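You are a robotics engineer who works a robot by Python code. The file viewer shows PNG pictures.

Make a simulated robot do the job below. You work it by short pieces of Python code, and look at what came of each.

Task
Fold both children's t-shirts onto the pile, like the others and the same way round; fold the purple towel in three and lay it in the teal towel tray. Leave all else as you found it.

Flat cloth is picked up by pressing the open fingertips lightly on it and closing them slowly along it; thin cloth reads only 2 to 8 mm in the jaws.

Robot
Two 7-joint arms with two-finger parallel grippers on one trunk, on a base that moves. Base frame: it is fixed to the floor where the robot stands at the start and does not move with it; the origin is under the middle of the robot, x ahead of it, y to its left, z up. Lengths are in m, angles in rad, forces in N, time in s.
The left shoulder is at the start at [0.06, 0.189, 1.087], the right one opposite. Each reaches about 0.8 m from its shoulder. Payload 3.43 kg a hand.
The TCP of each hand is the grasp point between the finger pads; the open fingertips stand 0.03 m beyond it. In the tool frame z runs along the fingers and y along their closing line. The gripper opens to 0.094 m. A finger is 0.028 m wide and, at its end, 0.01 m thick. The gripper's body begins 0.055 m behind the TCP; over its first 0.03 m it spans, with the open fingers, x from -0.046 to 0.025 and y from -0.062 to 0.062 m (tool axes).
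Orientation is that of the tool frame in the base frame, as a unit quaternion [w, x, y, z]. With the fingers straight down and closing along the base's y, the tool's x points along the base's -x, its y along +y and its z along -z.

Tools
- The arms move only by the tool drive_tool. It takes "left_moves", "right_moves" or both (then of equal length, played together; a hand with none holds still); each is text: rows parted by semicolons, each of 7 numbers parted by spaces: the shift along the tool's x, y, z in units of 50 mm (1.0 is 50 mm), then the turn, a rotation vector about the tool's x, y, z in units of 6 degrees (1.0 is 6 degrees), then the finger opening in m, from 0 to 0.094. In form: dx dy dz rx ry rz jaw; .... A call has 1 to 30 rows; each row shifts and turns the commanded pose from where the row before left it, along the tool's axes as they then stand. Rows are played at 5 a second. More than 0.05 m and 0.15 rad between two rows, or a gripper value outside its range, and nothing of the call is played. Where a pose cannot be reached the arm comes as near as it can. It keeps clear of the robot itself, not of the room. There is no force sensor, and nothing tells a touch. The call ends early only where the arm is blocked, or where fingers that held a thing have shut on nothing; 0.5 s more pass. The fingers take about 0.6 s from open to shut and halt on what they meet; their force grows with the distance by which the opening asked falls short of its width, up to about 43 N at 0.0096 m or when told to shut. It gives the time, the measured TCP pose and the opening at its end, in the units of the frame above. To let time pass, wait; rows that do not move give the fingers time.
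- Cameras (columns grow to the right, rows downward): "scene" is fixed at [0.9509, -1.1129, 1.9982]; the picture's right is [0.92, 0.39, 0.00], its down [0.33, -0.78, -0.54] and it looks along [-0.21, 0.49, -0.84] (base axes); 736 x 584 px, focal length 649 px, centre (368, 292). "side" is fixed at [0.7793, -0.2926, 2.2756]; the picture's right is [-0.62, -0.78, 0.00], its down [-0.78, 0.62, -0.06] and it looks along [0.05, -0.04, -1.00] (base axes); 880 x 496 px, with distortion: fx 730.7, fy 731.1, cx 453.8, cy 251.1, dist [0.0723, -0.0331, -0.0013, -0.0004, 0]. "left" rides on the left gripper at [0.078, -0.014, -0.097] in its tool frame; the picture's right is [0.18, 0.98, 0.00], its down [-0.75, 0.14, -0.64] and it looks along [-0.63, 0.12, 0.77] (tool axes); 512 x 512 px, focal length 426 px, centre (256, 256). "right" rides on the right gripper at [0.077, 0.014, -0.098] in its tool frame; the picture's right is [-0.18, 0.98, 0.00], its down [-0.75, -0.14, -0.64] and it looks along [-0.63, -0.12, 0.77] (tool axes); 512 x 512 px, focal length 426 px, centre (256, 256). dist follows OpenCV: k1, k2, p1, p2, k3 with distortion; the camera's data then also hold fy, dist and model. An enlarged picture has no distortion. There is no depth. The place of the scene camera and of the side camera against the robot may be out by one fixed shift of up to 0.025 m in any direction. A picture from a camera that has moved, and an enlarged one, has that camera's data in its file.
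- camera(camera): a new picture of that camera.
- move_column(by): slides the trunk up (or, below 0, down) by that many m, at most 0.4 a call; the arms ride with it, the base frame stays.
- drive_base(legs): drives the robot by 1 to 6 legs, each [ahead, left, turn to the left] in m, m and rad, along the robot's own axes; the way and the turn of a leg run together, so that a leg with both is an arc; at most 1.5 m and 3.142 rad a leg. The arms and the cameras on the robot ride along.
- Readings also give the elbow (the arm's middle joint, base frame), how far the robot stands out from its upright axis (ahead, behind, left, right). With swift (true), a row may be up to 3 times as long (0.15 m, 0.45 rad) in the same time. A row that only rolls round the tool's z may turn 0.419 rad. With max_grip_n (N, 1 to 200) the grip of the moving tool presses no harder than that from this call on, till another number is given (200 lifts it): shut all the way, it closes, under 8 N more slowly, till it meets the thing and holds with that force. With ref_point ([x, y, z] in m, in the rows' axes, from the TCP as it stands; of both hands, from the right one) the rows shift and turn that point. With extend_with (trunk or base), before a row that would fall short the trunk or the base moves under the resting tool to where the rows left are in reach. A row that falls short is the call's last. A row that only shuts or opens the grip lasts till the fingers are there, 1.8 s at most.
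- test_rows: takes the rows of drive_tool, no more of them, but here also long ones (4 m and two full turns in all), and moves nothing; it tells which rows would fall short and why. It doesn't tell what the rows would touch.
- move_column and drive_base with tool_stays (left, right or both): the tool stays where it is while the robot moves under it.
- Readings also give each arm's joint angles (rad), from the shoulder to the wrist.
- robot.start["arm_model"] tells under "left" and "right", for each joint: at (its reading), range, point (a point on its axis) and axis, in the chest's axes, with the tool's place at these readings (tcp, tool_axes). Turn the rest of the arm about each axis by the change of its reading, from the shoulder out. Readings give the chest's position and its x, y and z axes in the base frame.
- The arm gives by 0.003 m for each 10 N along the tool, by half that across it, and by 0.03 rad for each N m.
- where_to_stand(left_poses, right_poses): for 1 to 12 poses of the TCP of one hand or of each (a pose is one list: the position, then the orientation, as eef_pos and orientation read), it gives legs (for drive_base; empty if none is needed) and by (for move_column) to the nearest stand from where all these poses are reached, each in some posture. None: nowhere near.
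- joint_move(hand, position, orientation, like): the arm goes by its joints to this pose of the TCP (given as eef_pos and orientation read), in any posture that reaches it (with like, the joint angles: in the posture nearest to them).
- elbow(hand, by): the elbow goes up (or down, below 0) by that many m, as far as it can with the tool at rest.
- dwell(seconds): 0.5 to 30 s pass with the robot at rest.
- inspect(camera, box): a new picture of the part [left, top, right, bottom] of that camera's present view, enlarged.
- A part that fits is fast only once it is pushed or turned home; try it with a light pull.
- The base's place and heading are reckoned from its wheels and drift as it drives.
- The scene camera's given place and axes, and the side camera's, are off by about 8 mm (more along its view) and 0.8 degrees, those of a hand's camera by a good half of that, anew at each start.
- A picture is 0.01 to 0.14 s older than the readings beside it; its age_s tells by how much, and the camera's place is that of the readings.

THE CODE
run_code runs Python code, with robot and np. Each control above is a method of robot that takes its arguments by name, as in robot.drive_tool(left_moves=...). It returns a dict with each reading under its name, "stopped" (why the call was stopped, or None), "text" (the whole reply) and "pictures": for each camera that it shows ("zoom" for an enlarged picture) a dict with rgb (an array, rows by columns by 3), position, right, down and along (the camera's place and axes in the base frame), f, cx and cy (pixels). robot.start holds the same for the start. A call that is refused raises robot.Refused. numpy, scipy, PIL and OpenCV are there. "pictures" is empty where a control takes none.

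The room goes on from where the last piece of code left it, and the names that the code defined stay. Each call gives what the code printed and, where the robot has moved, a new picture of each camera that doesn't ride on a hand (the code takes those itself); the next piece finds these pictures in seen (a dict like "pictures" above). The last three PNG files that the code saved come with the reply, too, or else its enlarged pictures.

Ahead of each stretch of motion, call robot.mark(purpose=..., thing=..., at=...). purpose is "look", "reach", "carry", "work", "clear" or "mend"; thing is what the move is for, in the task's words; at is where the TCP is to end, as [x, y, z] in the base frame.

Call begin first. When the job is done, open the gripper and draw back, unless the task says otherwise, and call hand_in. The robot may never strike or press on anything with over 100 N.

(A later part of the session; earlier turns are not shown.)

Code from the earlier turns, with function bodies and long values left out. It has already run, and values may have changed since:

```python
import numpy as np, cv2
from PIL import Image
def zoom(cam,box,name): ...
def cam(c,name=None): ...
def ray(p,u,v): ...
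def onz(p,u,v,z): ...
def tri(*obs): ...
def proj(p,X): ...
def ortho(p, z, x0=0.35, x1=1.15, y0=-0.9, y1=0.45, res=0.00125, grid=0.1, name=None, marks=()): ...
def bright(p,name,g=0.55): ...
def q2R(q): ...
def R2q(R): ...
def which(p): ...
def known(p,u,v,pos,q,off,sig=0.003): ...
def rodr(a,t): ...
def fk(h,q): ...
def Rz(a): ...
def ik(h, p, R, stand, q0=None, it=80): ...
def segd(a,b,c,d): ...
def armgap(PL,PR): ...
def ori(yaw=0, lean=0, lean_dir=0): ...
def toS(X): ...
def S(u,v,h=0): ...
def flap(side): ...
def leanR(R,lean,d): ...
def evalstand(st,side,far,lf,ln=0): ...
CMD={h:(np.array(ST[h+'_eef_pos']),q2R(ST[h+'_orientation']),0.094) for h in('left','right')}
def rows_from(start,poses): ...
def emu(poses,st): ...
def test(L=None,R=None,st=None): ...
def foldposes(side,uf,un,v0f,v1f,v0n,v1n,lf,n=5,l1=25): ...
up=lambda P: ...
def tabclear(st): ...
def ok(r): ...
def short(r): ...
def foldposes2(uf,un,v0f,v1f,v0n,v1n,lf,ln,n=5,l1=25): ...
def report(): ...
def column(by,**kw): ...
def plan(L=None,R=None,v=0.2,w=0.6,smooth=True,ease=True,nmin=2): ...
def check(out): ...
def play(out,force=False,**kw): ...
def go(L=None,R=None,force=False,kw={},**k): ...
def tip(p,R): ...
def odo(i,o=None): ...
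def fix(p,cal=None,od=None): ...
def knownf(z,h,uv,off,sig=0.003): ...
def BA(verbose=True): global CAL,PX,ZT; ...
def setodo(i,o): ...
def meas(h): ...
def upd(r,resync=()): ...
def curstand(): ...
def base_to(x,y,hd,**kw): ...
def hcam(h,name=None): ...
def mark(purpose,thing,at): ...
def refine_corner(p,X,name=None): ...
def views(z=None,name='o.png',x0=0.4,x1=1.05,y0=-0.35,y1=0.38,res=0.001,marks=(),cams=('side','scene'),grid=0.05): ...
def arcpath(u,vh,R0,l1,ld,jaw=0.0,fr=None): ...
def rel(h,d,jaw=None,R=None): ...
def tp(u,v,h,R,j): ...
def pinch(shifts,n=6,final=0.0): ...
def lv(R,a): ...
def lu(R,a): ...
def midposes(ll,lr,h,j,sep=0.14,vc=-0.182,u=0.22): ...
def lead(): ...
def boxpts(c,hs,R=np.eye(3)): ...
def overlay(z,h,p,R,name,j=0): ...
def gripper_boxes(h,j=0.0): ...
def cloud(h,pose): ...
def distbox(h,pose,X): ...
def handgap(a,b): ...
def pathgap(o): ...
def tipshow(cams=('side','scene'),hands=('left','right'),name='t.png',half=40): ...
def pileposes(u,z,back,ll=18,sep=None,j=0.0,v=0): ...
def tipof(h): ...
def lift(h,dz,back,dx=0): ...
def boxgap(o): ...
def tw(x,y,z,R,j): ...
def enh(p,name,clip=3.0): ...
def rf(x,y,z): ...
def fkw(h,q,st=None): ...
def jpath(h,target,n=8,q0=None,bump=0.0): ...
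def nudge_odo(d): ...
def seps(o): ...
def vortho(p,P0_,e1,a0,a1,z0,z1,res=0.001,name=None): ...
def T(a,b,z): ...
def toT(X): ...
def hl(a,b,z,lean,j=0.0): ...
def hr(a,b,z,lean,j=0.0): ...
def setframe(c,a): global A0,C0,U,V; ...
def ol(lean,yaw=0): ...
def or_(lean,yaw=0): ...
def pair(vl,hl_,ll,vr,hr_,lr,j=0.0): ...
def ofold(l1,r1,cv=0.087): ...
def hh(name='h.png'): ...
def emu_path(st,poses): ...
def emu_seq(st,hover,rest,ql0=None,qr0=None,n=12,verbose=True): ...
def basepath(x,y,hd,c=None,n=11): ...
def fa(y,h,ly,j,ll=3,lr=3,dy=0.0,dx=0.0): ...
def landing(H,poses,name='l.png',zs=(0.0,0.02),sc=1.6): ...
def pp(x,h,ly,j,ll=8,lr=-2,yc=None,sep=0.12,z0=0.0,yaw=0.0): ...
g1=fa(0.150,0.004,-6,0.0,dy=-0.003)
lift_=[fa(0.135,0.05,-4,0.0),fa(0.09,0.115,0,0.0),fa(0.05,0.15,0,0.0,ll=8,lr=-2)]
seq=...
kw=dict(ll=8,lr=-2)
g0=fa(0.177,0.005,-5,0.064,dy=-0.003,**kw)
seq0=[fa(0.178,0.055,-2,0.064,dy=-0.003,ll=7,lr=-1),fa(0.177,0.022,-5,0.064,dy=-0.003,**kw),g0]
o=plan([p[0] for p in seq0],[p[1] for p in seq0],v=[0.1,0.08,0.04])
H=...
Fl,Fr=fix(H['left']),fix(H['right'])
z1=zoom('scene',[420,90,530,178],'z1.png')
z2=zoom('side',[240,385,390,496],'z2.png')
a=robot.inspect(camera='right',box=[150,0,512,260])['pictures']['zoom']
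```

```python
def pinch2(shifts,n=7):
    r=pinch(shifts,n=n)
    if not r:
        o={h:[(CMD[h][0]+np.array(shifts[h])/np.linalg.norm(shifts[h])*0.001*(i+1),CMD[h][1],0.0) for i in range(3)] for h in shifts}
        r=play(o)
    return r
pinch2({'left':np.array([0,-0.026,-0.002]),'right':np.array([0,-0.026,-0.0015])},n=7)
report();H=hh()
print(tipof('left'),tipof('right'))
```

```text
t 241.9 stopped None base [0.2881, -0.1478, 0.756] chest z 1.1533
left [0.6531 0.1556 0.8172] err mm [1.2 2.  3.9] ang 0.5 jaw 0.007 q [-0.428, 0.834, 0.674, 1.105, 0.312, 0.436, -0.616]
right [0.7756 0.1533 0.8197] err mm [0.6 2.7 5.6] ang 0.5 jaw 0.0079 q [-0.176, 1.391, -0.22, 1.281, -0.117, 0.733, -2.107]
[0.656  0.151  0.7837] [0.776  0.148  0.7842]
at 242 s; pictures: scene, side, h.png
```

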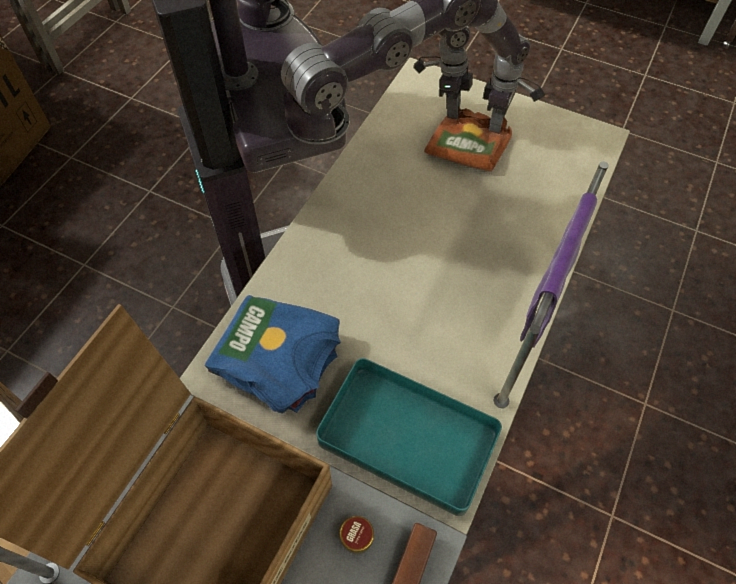

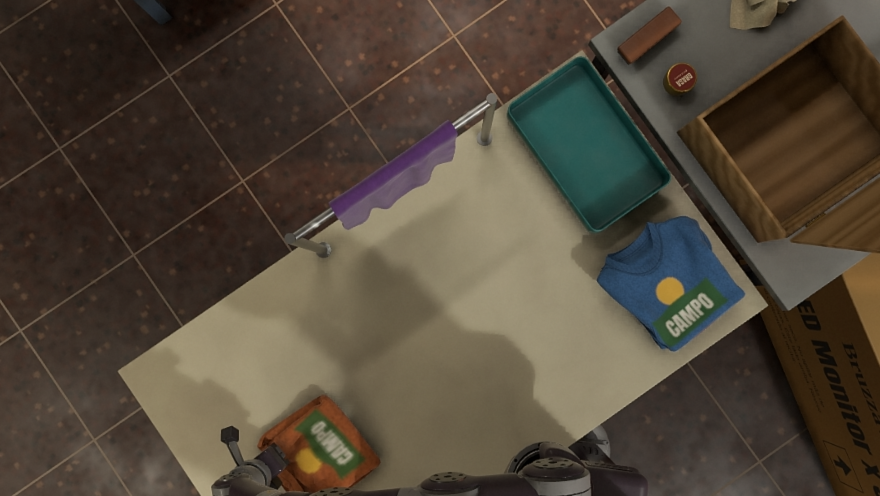

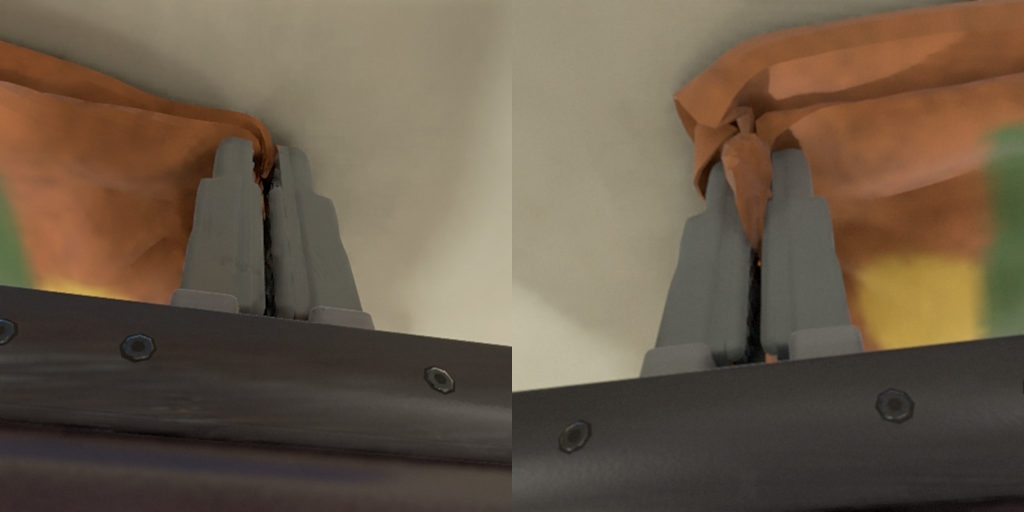

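```python
a=robot.inspect(camera='left',box=[170,70,350,250])['pictures']['zoom'];b=robot.inspect(camera='right',box=[130,40,330,240])['pictures']['zoom']
ims=[cv2.resize((255*(p['rgb']/255.)**0.7).astype(np.uint8),(700,700)) for p in(a,b)]
Image.fromarray(np.hstack(ims)).save('z3.png')
z1=zoom('scene',[420,90,530,178],'z1.png');bright(z1,'z1.png',0.7)
```

```text
at 242 s; pictures: z3.png, z1.png
```

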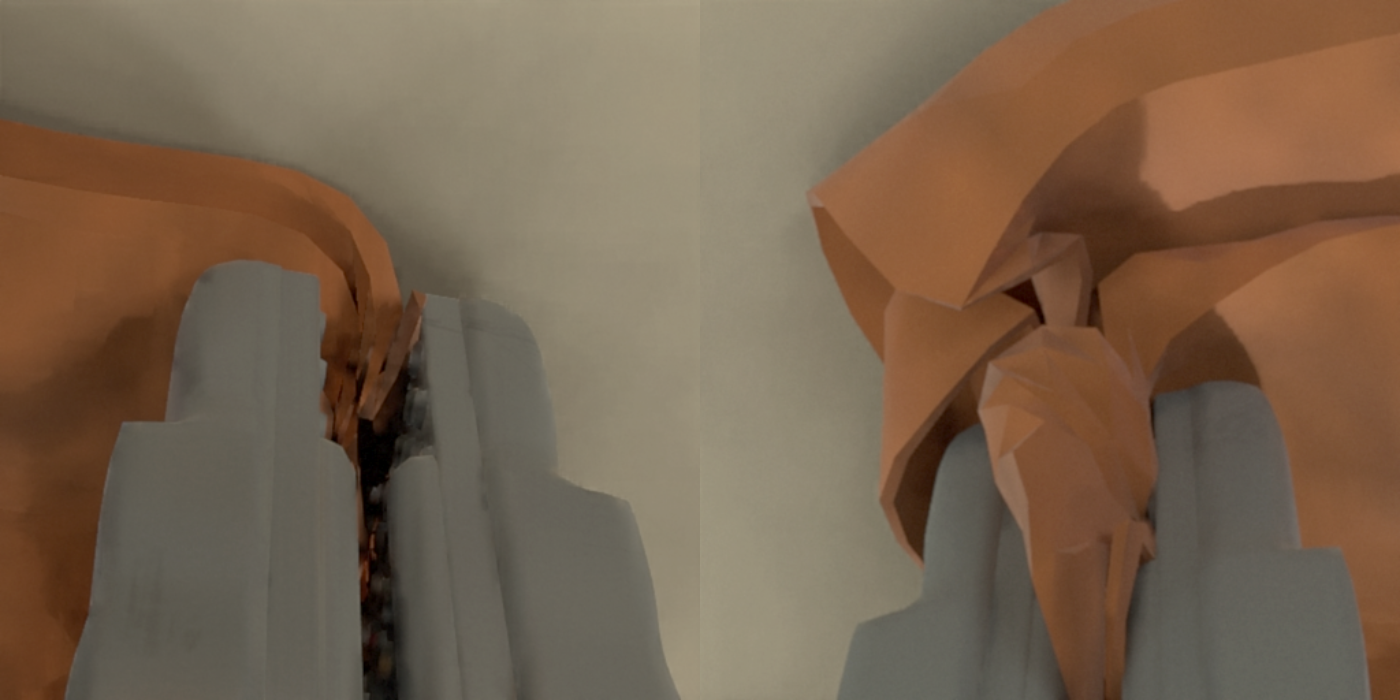

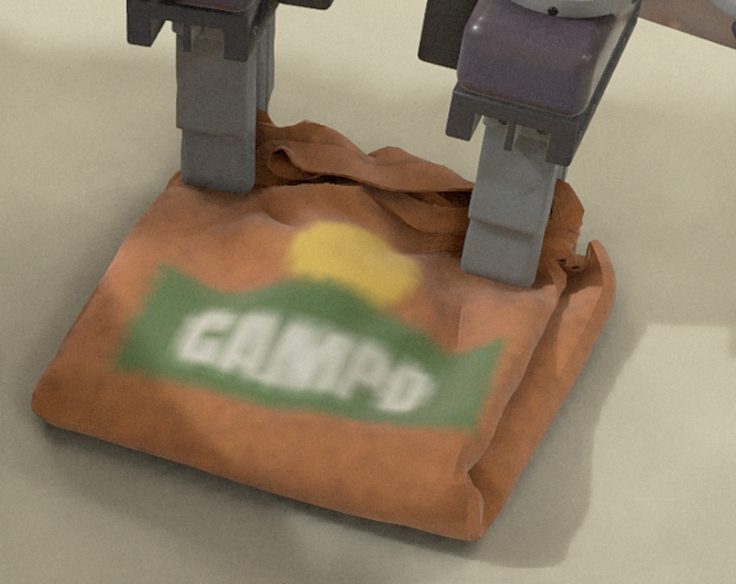

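```python
mark('carry','orange t-shirt onto the pile',[0.60,-0.7185,0.915])
l1=[fa(0.147,0.025,-4,0.0,dy=-0.003,**kw),fa(0.135,0.06,-3,0.0,dy=-0.003,**kw)]
if go([p[0] for p in l1],[p[1] for p in l1],v=0.07):
    report();H=hh()
    z1=zoom('scene',[410,75,535,175],'z1.png');bright(z1,'z1.png',0.7)
```

```text
t 243.8 stopped None base [0.2881, -0.1479, 0.756] chest z 1.1533
left [0.6522 0.1372 0.8706] err mm [0.4 0.7 0.2] ang 0.2 jaw 0.0067 q [-0.482, 0.665, 0.665, 1.239, 0.208, 0.459, -0.466]
right [0.7756 0.1338 0.871 ] err mm [0.6 0.3 0.4] ang 0.3 jaw 0.0074 q [-0.148, 1.197, -0.201, 1.477, -0.101, 0.691, -2.147]
at 244 s; pictures: scene, side, h.png, z1.png
```

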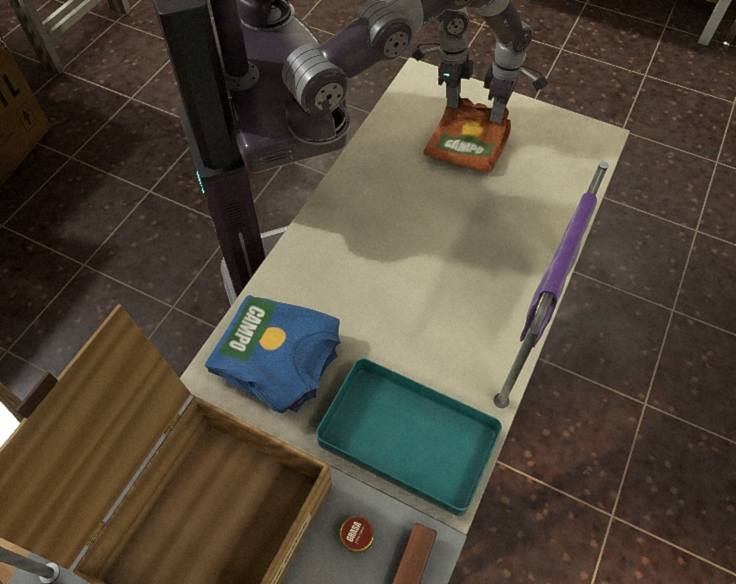

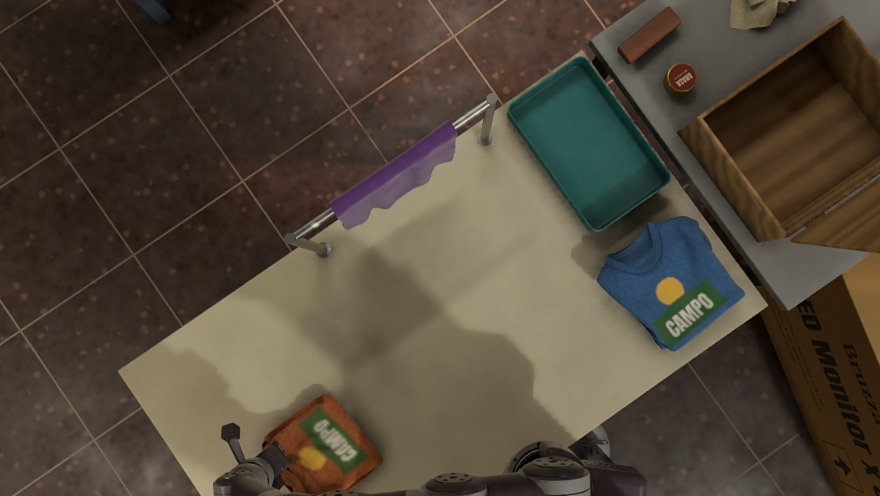

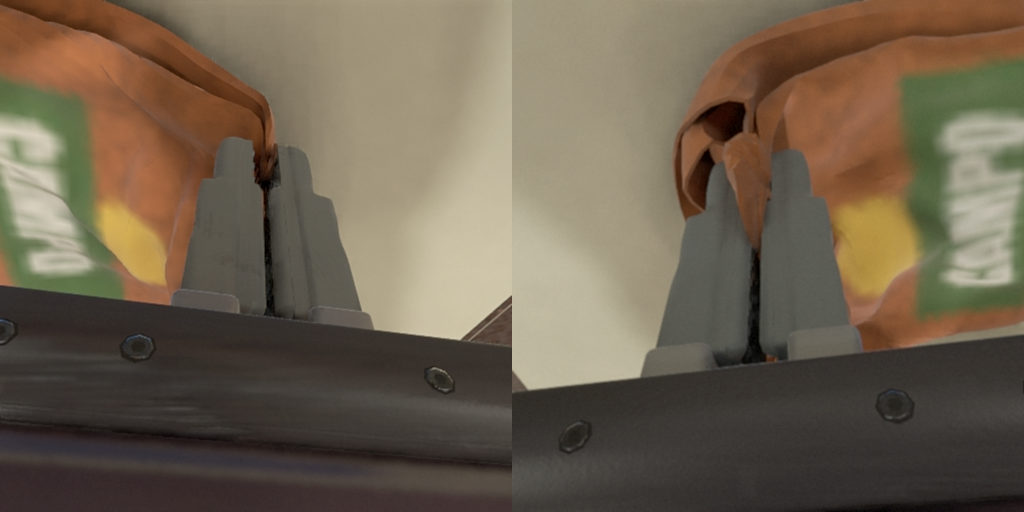

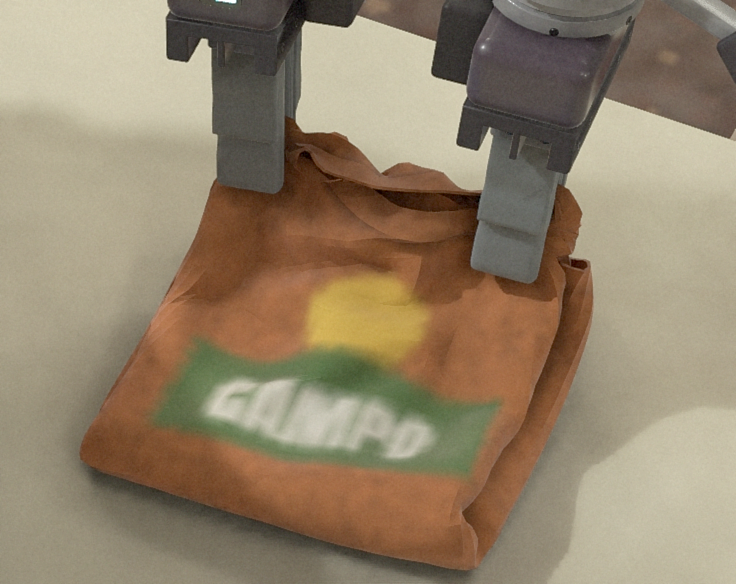

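```python
l2=[fa(0.105,0.11,-1,0.0,dy=-0.003,**kw),fa(0.06,0.15,0,0.0,dy=-0.003,**kw)]
if go([p[0] for p in l2],[p[1] for p in l2],v=0.11):
    column(0.115);report();H=hh()
    z1=zoom('scene',[400,20,560,190],'z1.png');bright(z1,'z1.png',0.7)
    print(tipof('left'),tipof('right'))
    tipshow(hands=('left','right'))
```

```text
t 248.3 stopped None base [0.2881, -0.1479, 0.756] chest z 1.2683
left [0.652  0.0604 1.0746] err mm [0. 0. 0.] ang 0.0 jaw 0.0067 q [-0.682, 0.414, 0.632, 1.396, 0.021, 0.557, -0.103]
right [0.7762 0.0573 1.0759] err mm [0. 0. 0.] ang 0.0 jaw 0.0074 q [-0.024, 0.827, -0.168, 1.852, -0.052, 0.606, -2.307]
[0.6563 0.0604 1.0449] [0.7772 0.0572 1.0459]
{('left', 'side'): np.float64(0.274), ('left', 'scene'): np.float64(0.325), ('right', 'side'): np.float64(0.272), ('right', 'scene'): np.float64(0.32)} mm/px
at 250 s; pictures: scene, side, h.png, z1.png, t.png
```

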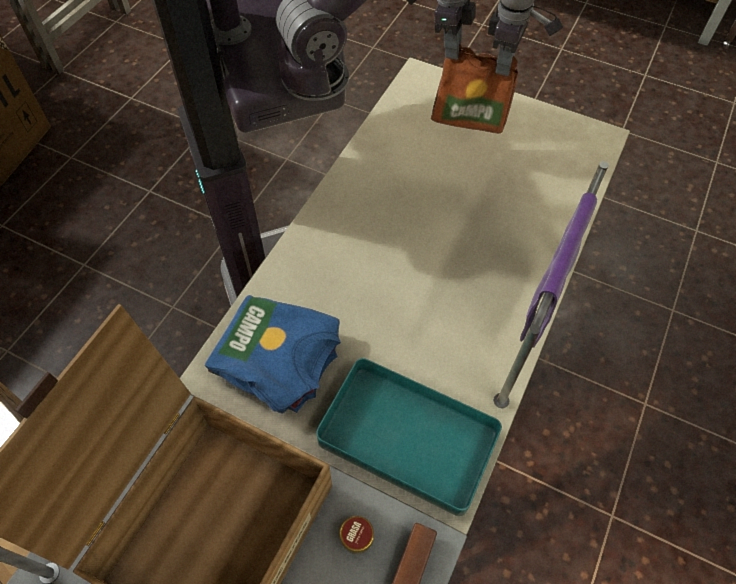

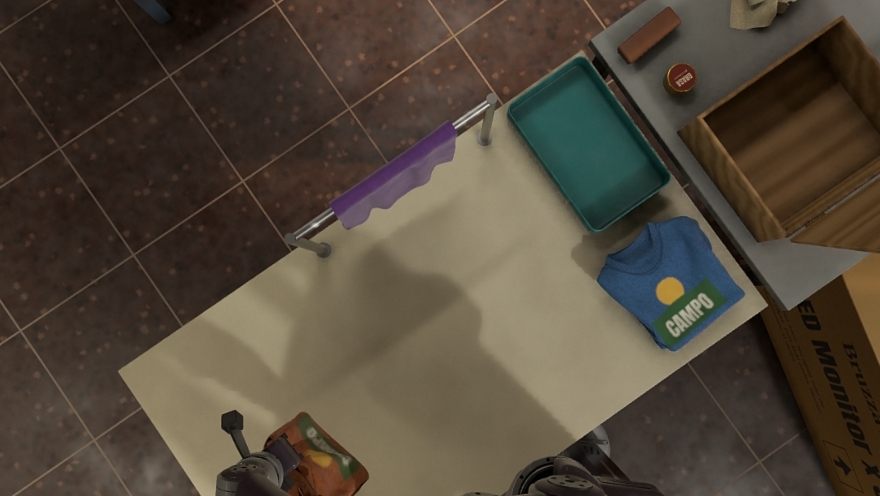

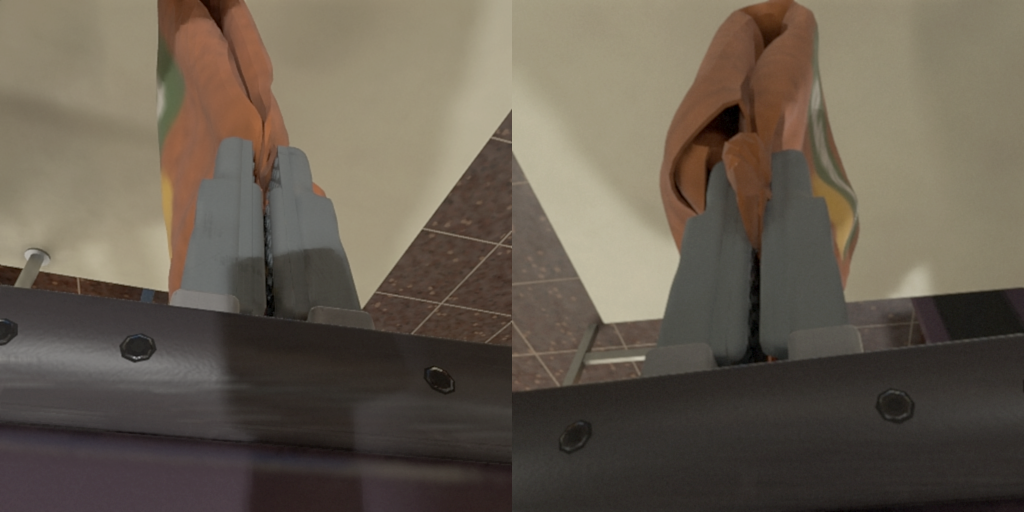

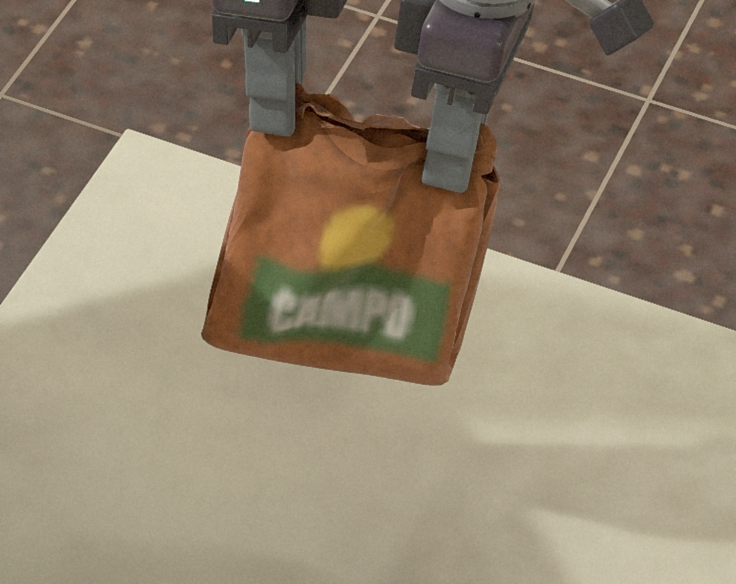

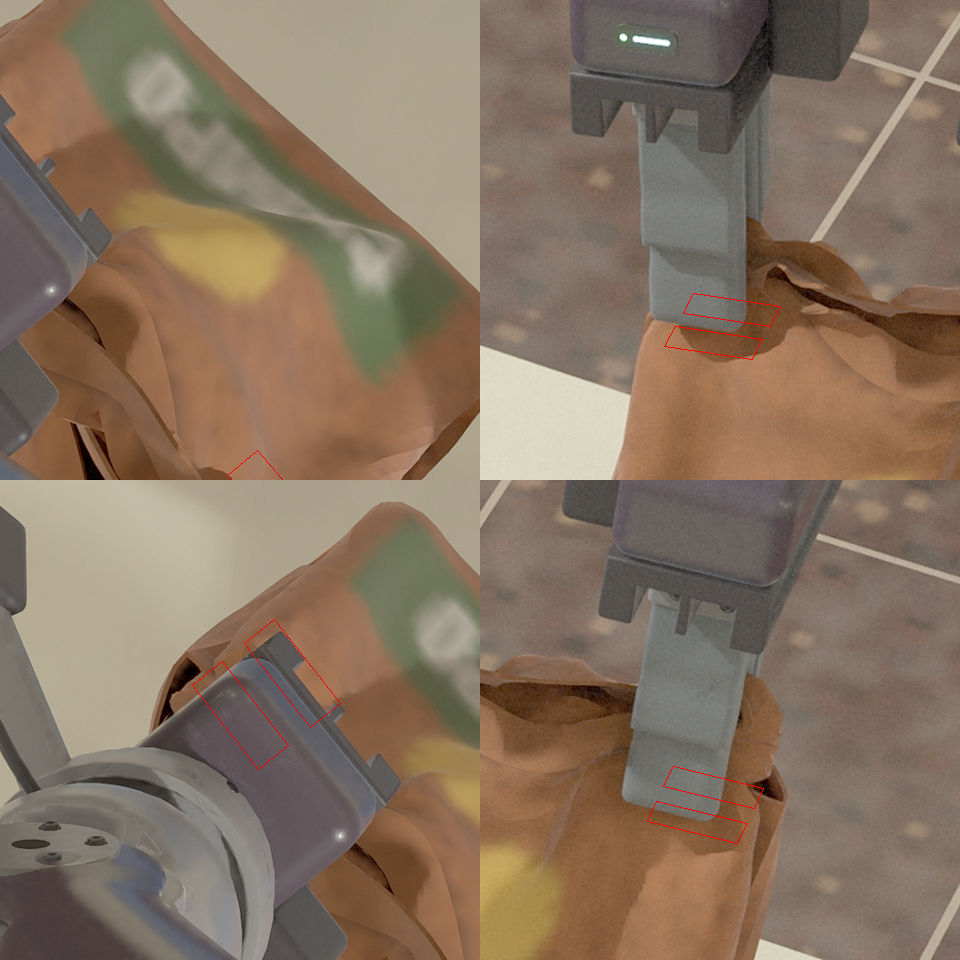

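```python
nudge_odo(np.array([-0.009,0.005,0]))
print(tipof('left'),tipof('right'),curstand())
F=fix(z1)
def ony(F,u,v,y):
    a=onz(F,u,v,0.9);o=np.array(F['position']);return o+(a-o)*(y-o[1])/(a[1]-o[1])
print(ony(F,203,340,0.062),ony(F,447,384,0.062))
seq=[pp(0.47,1.035,0,0),pp(0.46,1.0,0,0),pp(0.54,0.965,-3,0),pp(0.60,0.885,-5,0),pp(0.62,0.90,0,0.05),pp(0.60,0.86,8,0.0),pp(0.645,0.87,10,0.09),pp(0.645,0.95,5,0.05)]
for bx,by,hd in((0.30,-0.215,-46),(0.32,-0.215,-46),(0.28,-0.215,-46)):
    st=(bx,by,np.radians(hd),1.268)
    r=emu_path(st,seq)
    bp=basepath(bx,by,hd,n=21);g=np.array([tabclear(s) for s in bp]).min(0)
    c=curstand();oo={h:[(Rz(s[2]-c[2])@(CMD[h][0]-[c[0],c[1],0])+[s[0],s[1],0],Rz(s[2]-c[2])@CMD[h][1],0.0) for s in bp] for h in('left','right')}
    print(bx,by,hd,short(r),np.round(g,3),boxgap(oo),np.round(oo['right'][-1][0],3),max(cloud('right',p)[:,0].max() for p in oo['right']))
```

```text
[0.6473 0.0654 1.0449] [0.7682 0.0622 1.0459] (np.float64(0.27837234607610534), np.float64(-0.14872861613998822), np.float64(0.7651119727891476), 1.2683)
[0.6177 0.062  0.8513] [0.798  0.062  0.8775]
0.3 -0.215 -46 OK [0.113 0.067] 0.036 [ 0.512 -0.703  1.076] 0.918832238952746
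0.32 -0.215 -46 OK [0.109 0.047] 0.038 [ 0.532 -0.703  1.076] 0.9234218637613969
0.28 -0.215 -46 OK [0.117 0.081] 0.035 [ 0.492 -0.703  1.076] 0.914242614144095
at 250 s; pictures: scene, side
```

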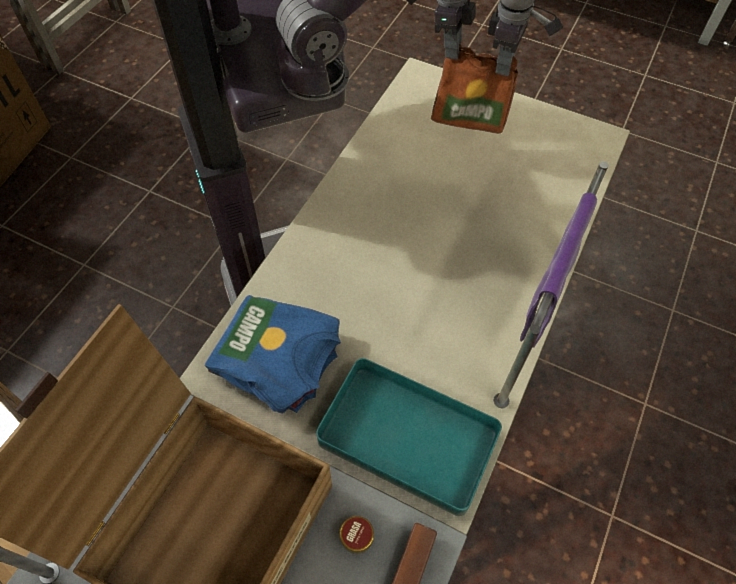

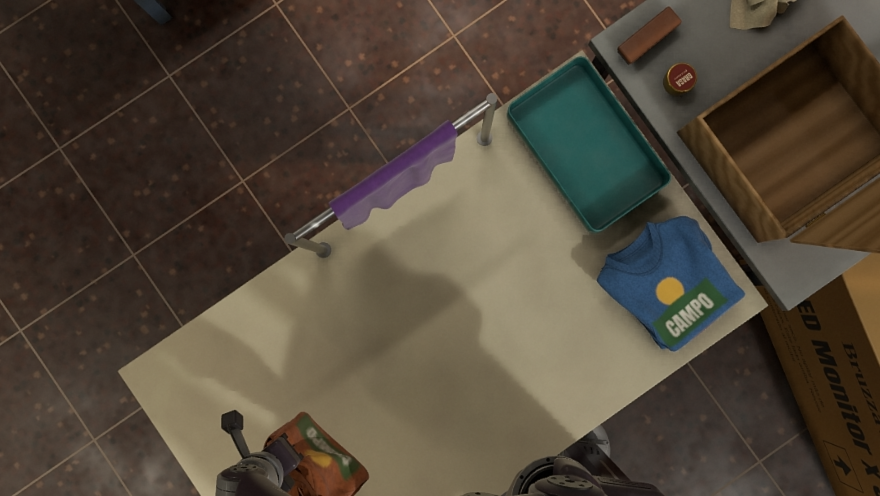

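```python
z2=zoom('side',[250,390,400,496],'z2.png');bright(z2,'z2.png',0.7)
```

```text
at 250 s; pictures: z2.png
```

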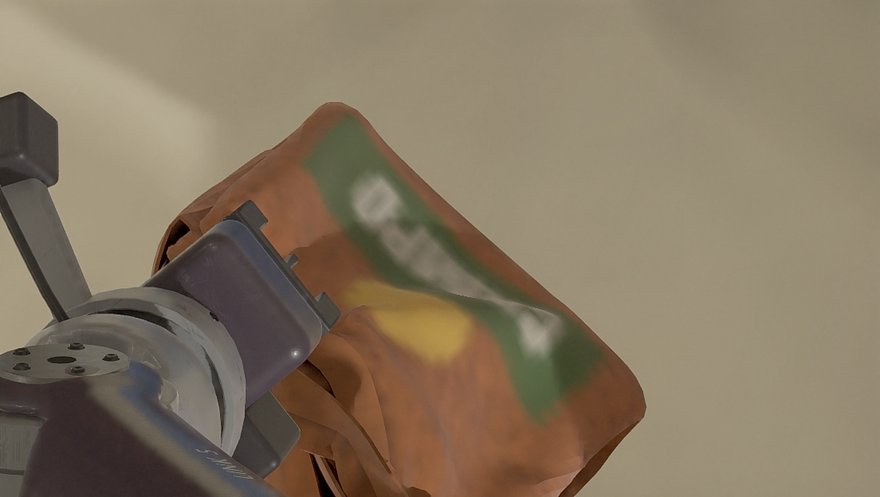

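```python
F2=fix(z2)
print(tri((F,204,340),(F2,643,408)));print(tri((F,445,383),(F2,335,103)))
```

```text
(array([0.63  , 0.0173, 0.8943]), [0.0009117447218837469, 0.0009117447218839747])
(array([0.7983, 0.038 , 0.9   ]), [0.0013081101366856842, 0.0013081101366856558])
at 250 s; pictures: none, as the robot has not moved
```

```python
base_to(0.29,-0.212,-46);report();H=hh()
print(tipof('left'),tipof('right'),curstand())
ts=tipshow()
```

```text
t 253.8 stopped None base [0.3028, -0.209, -0.788] chest z 1.2685
left [ 0.5167 -0.5698  1.0747] err mm [0. 0. 0.] ang 0.0 jaw 0.0065 q [-0.682, 0.415, 0.632, 1.395, 0.021, 0.559, -0.101]
right [ 0.5164 -0.6937  1.0756] err mm [0. 0. 0.] ang 0.0 jaw 0.0067 q [-0.024, 0.827, -0.168, 1.852, -0.051, 0.606, -2.311]
[ 0.5168 -0.574   1.045 ] [ 0.5163 -0.6947  1.0456] (np.float64(0.2936284696574291), np.float64(-0.20969213550420615), np.float64(-0.7788880272108525), 1.2685)
{('left', 'side'): np.float64(0.273), ('left', 'scene'): np.float64(0.247), ('right', 'side'): np.float64(0.279), ('right', 'scene'): np.float64(0.235)} mm/px
at 254 s; pictures: scene, side, h.png, t.png
```

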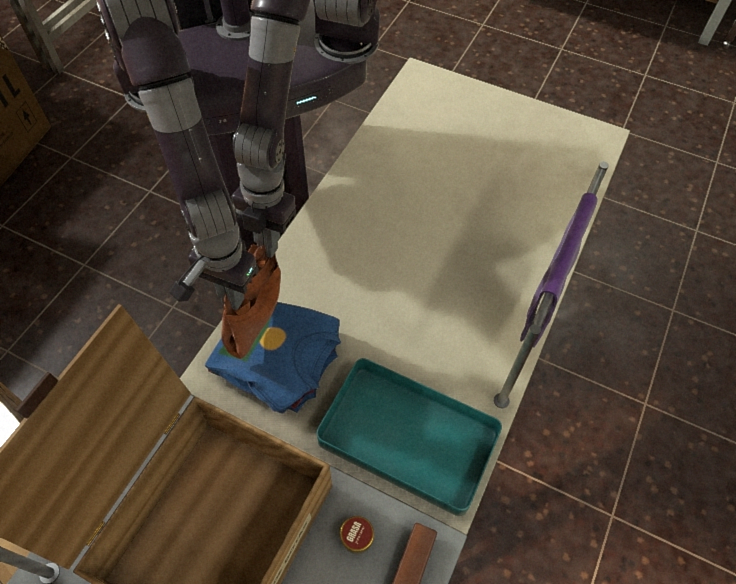

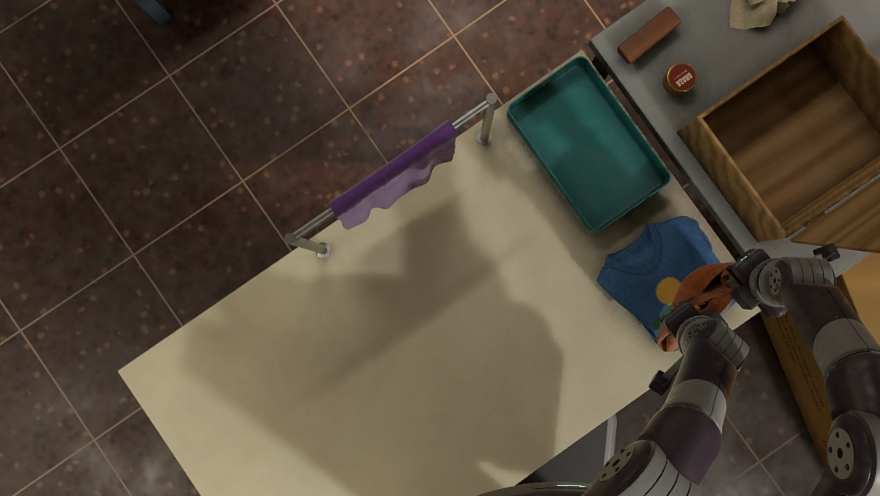

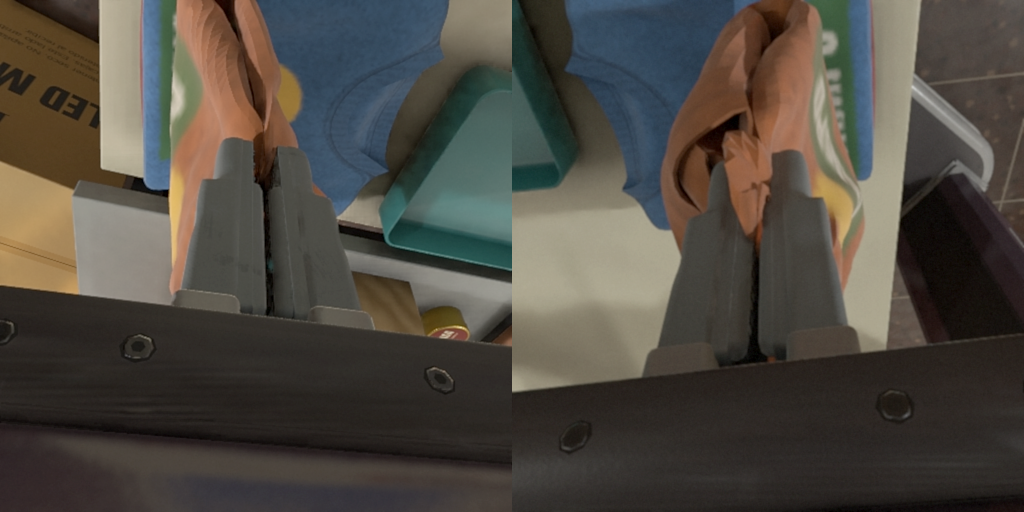

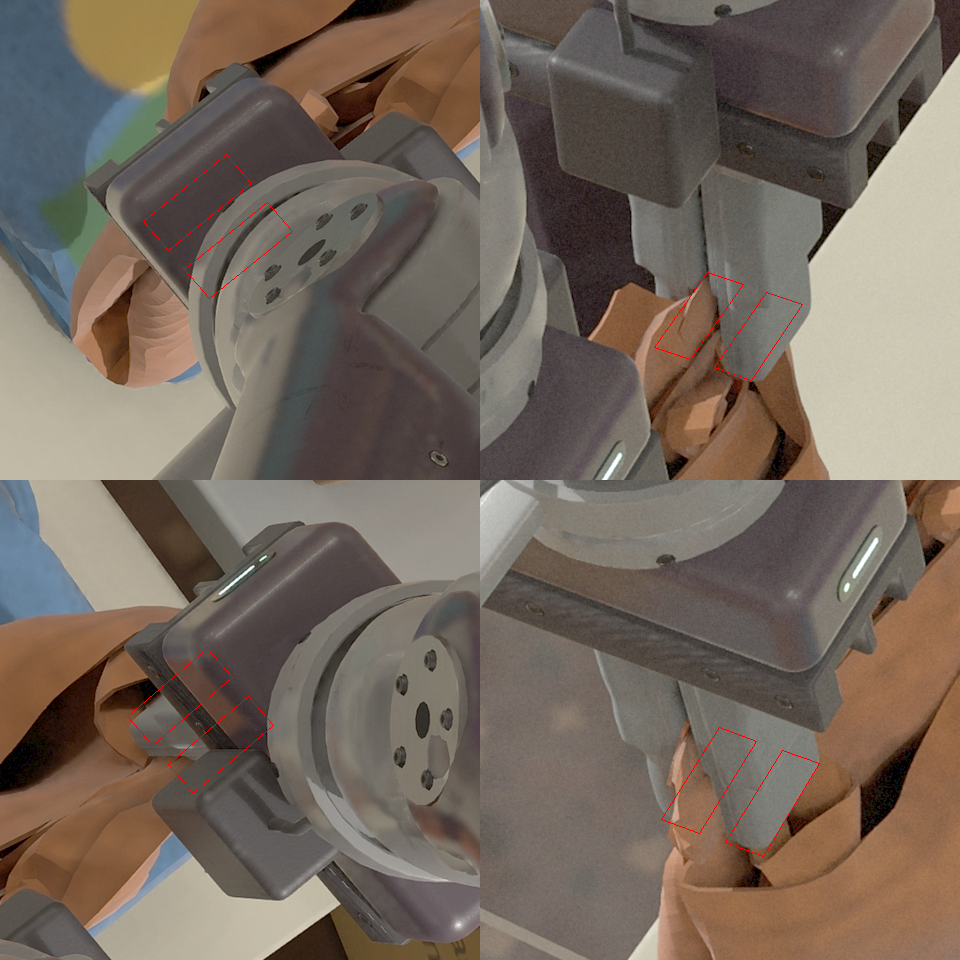

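```python
PC=-0.653
kp=dict(sep=0.1207)
lay1=[pp(0.497,1.028,0,0.0,**kp),pp(0.489,0.998,0,0.0,**kp),pp(0.505,0.982,-1,0.0,**kp),pp(0.535,0.962,-2,0.0,**kp)]
o=plan([p[0] for p in lay1],[p[1] for p in lay1],v=[0.07,0.06,0.06,0.07]);print(short(check(o)),boxgap(o),pathgap(o))
if boxgap(o)>0.015 and play(o):
    report();H=hh()
    P=views(z=0.855,x0=0.38,x1=0.72,y0=-0.82,y1=-0.50,res=0.0005,grid=0.025)
```

```text
OK 0.026 0.034
t 257.2 stopped None base [0.3028, -0.209, -0.786] chest z 1.2685
left [ 0.5365 -0.5872  0.9918] err mm [0.4 1.3 0.1] ang 0.2 jaw 0.0065 q [-0.627, 0.668, 0.646, 1.229, 0.122, 0.466, -0.269]
right [ 0.5371 -0.7103  0.9919] err mm [ 1.1  2.  -0.1] ang 0.3 jaw 0.0067 q [-0.035, 1.066, -0.124, 1.646, -0.098, 0.55, -2.234]
at 257 s; pictures: scene, side, h.png, o.png
```

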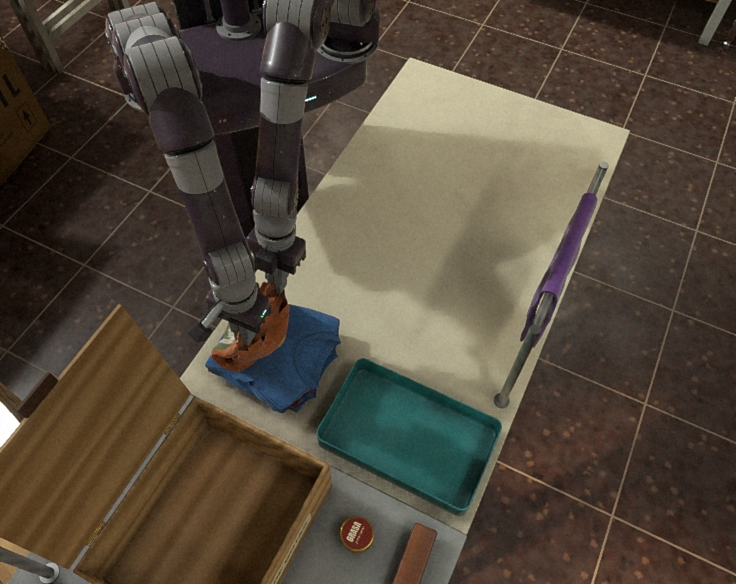

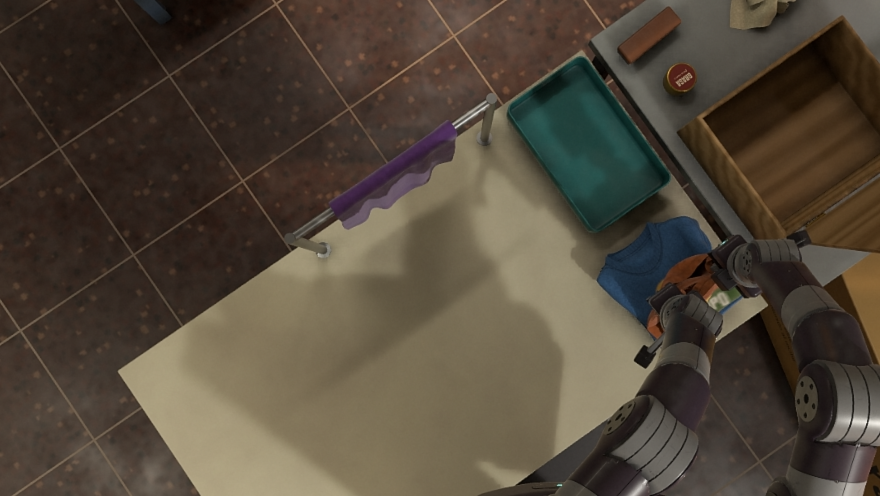

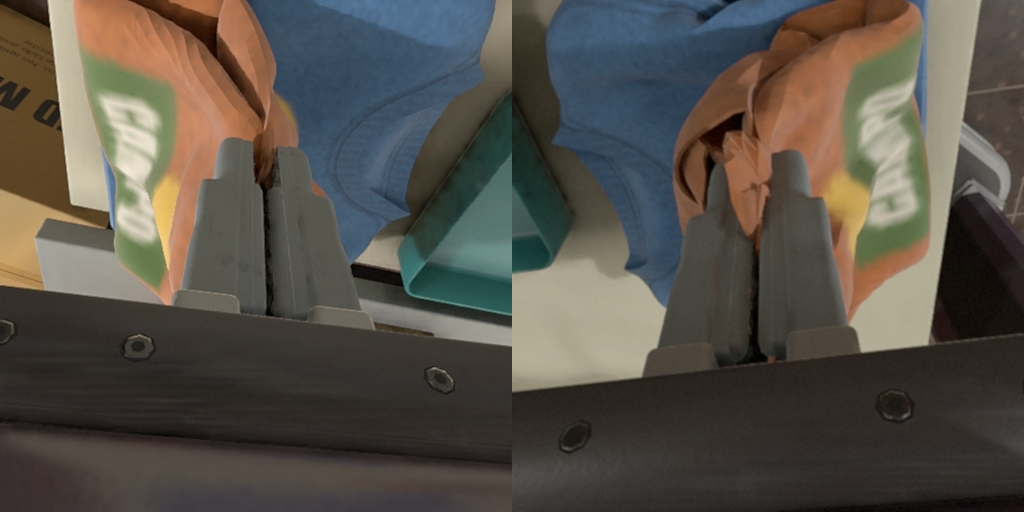

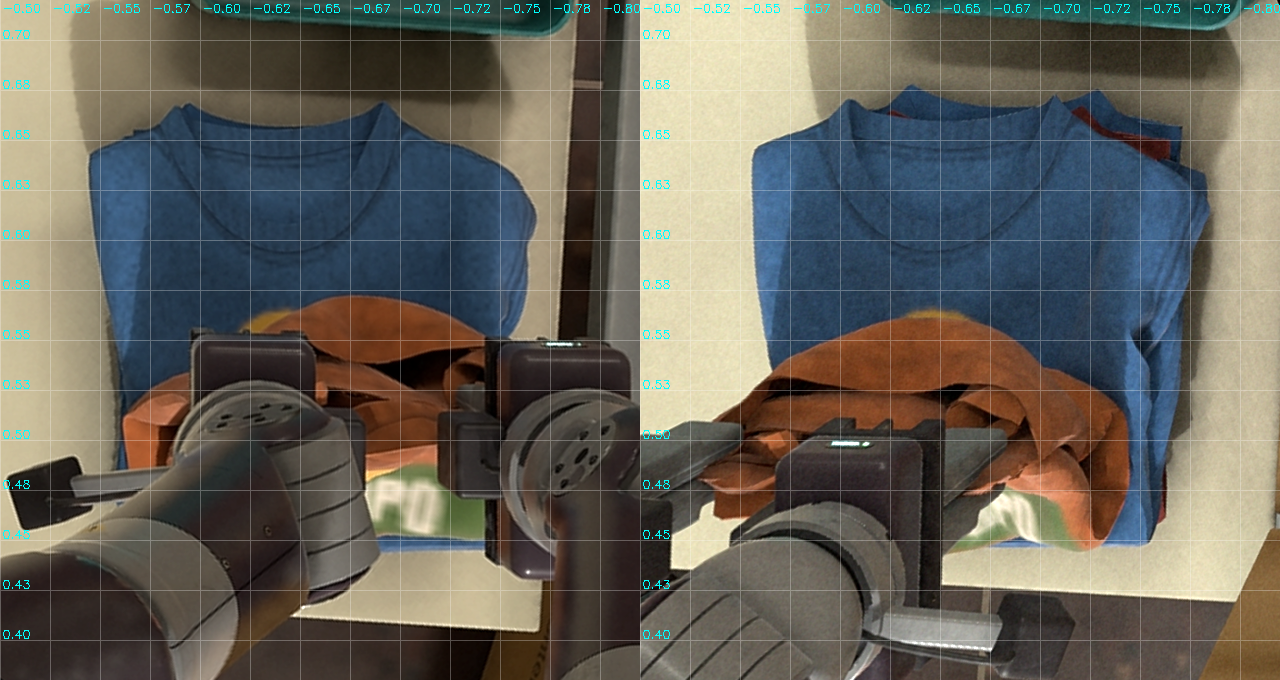

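```python
lay2=[pp(0.568,0.937,-3,0.0,yc=-0.657,**kp),pp(0.592,0.905,-4,0.0,yc=-0.660,**kp),pp(0.603,0.876,-4,0.0,yc=-0.660,**kp)]
o=plan([p[0] for p in lay2],[p[1] for p in lay2],v=[0.08,0.07,0.05]);print(short(check(o)),boxgap(o),pathgap(o))
if boxgap(o)>0.015 and play(o):
    report();H=hh()
    P=views(z=0.865,x0=0.38,x1=0.72,y0=-0.82,y1=-0.50,res=0.0005,grid=0.025)
```

```text
OK 0.027 0.034
t 260.2 stopped None base [0.3028, -0.209, -0.786] chest z 1.2685
left [ 0.6051 -0.5949  0.9059] err mm [-0.   0.6  0.3] ang 0.5 jaw 0.0065 q [-0.471, 0.99, 0.599, 0.979, 0.234, 0.464, -0.517]
right [ 0.6057 -0.718   0.9068] err mm [0.6 1.3 0.9] ang 0.2 jaw 0.0067 q [-0.122, 1.464, -0.169, 1.134, -0.106, 0.745, -2.152]
at 262 s; pictures: scene, side, h.png, o.png
```

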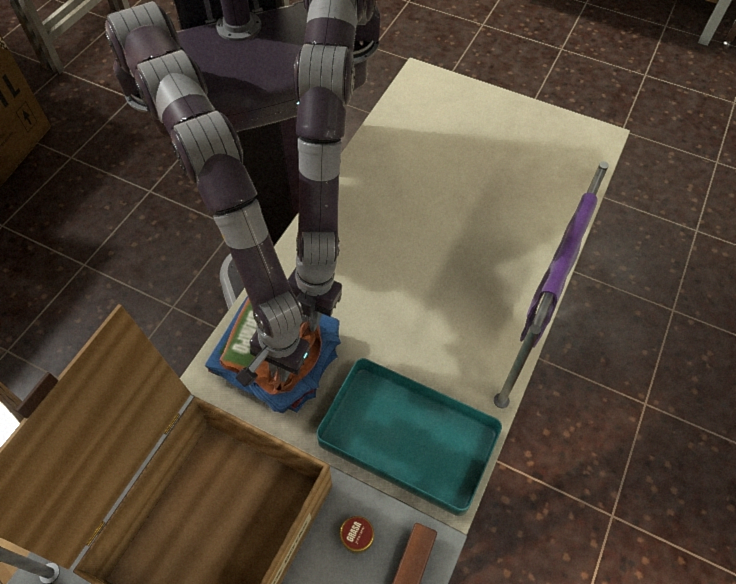

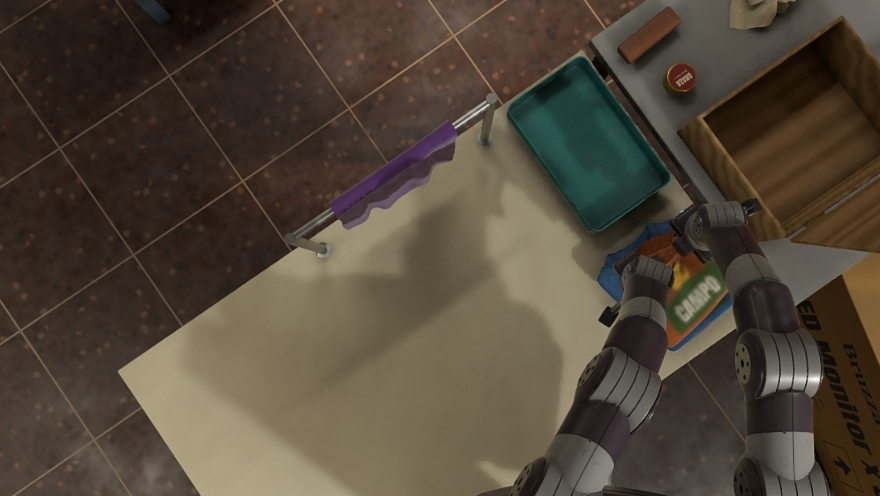

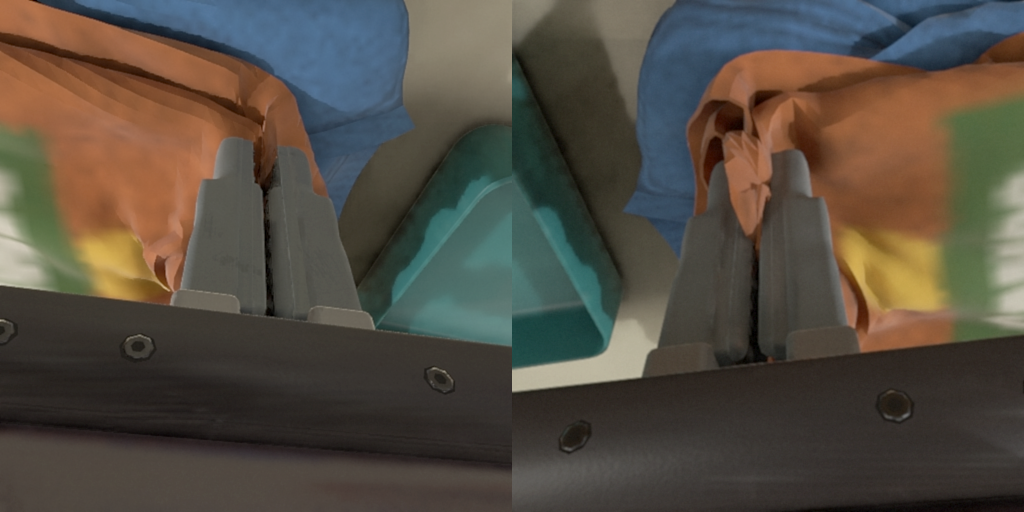

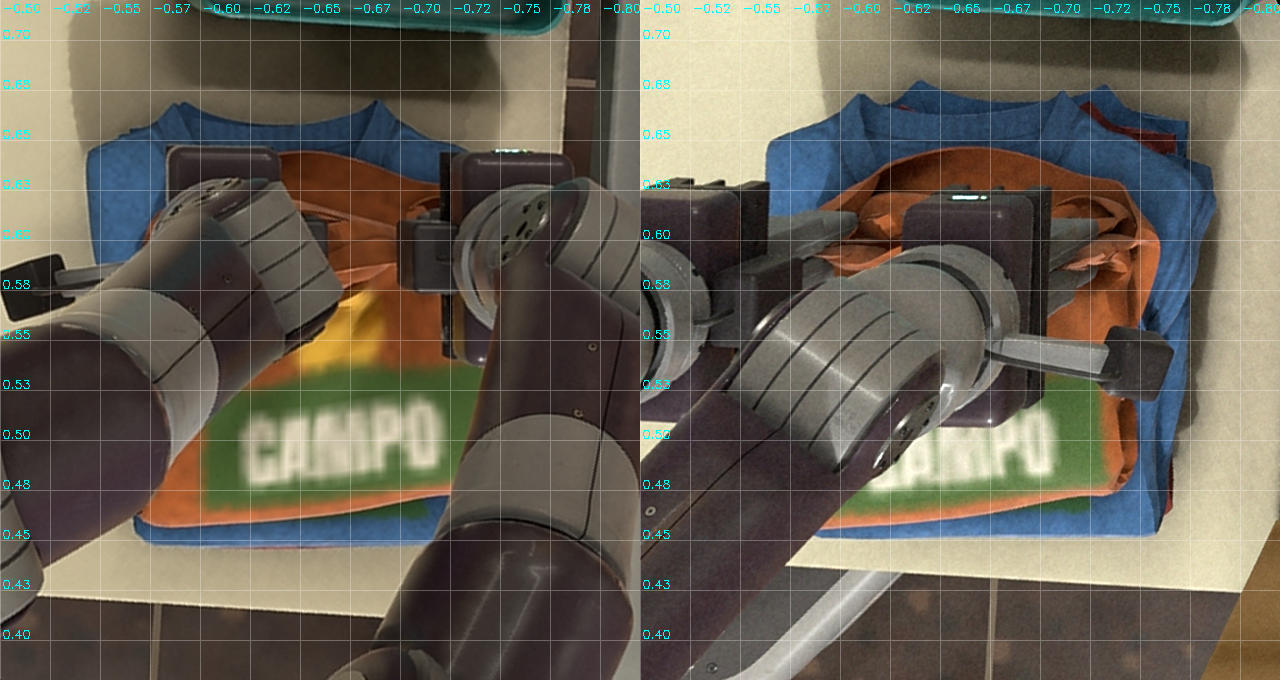

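```python
kp['yc']=-0.660
rl=[pp(0.626,0.875,-1,0.048,**kp),pp(0.662,0.875,3,0.056,**kp),pp(0.675,0.89,5,0.056,**kp),pp(0.660,0.945,6,0.03,**kp)]
o=plan([p[0] for p in rl],[p[1] for p in rl],v=[0.035,0.05,0.06,0.12]);print(short(check(o)),boxgap(o),pathgap(o))
mark('clear','orange t-shirt',rl[-1][1][0])
if boxgap(o)>0.015 and play(o):
    report();H=hh()
    P=views(z=0.865,x0=0.38,x1=0.72,y0=-0.82,y1=-0.50,res=0.0005,grid=0.025)
```

```text
OK 0.028 0.034
t 268.9 stopped None base [0.3028, -0.209, -0.786] chest z 1.2684
left [ 0.6572 -0.5943  0.9745] err mm [ 0.4  1.2 -0. ] ang 0.2 jaw 0.0302 q [-0.436, 0.822, 0.579, 1.072, -0.101, 0.499, -0.276]
right [ 0.6573 -0.718   0.9761] err mm [0.4 1.3 1.3] ang 0.2 jaw 0.03 q [-0.14, 1.332, -0.185, 1.171, 0.052, 0.717, -2.248]
at 269 s; pictures: scene, side, h.png, o.png
```

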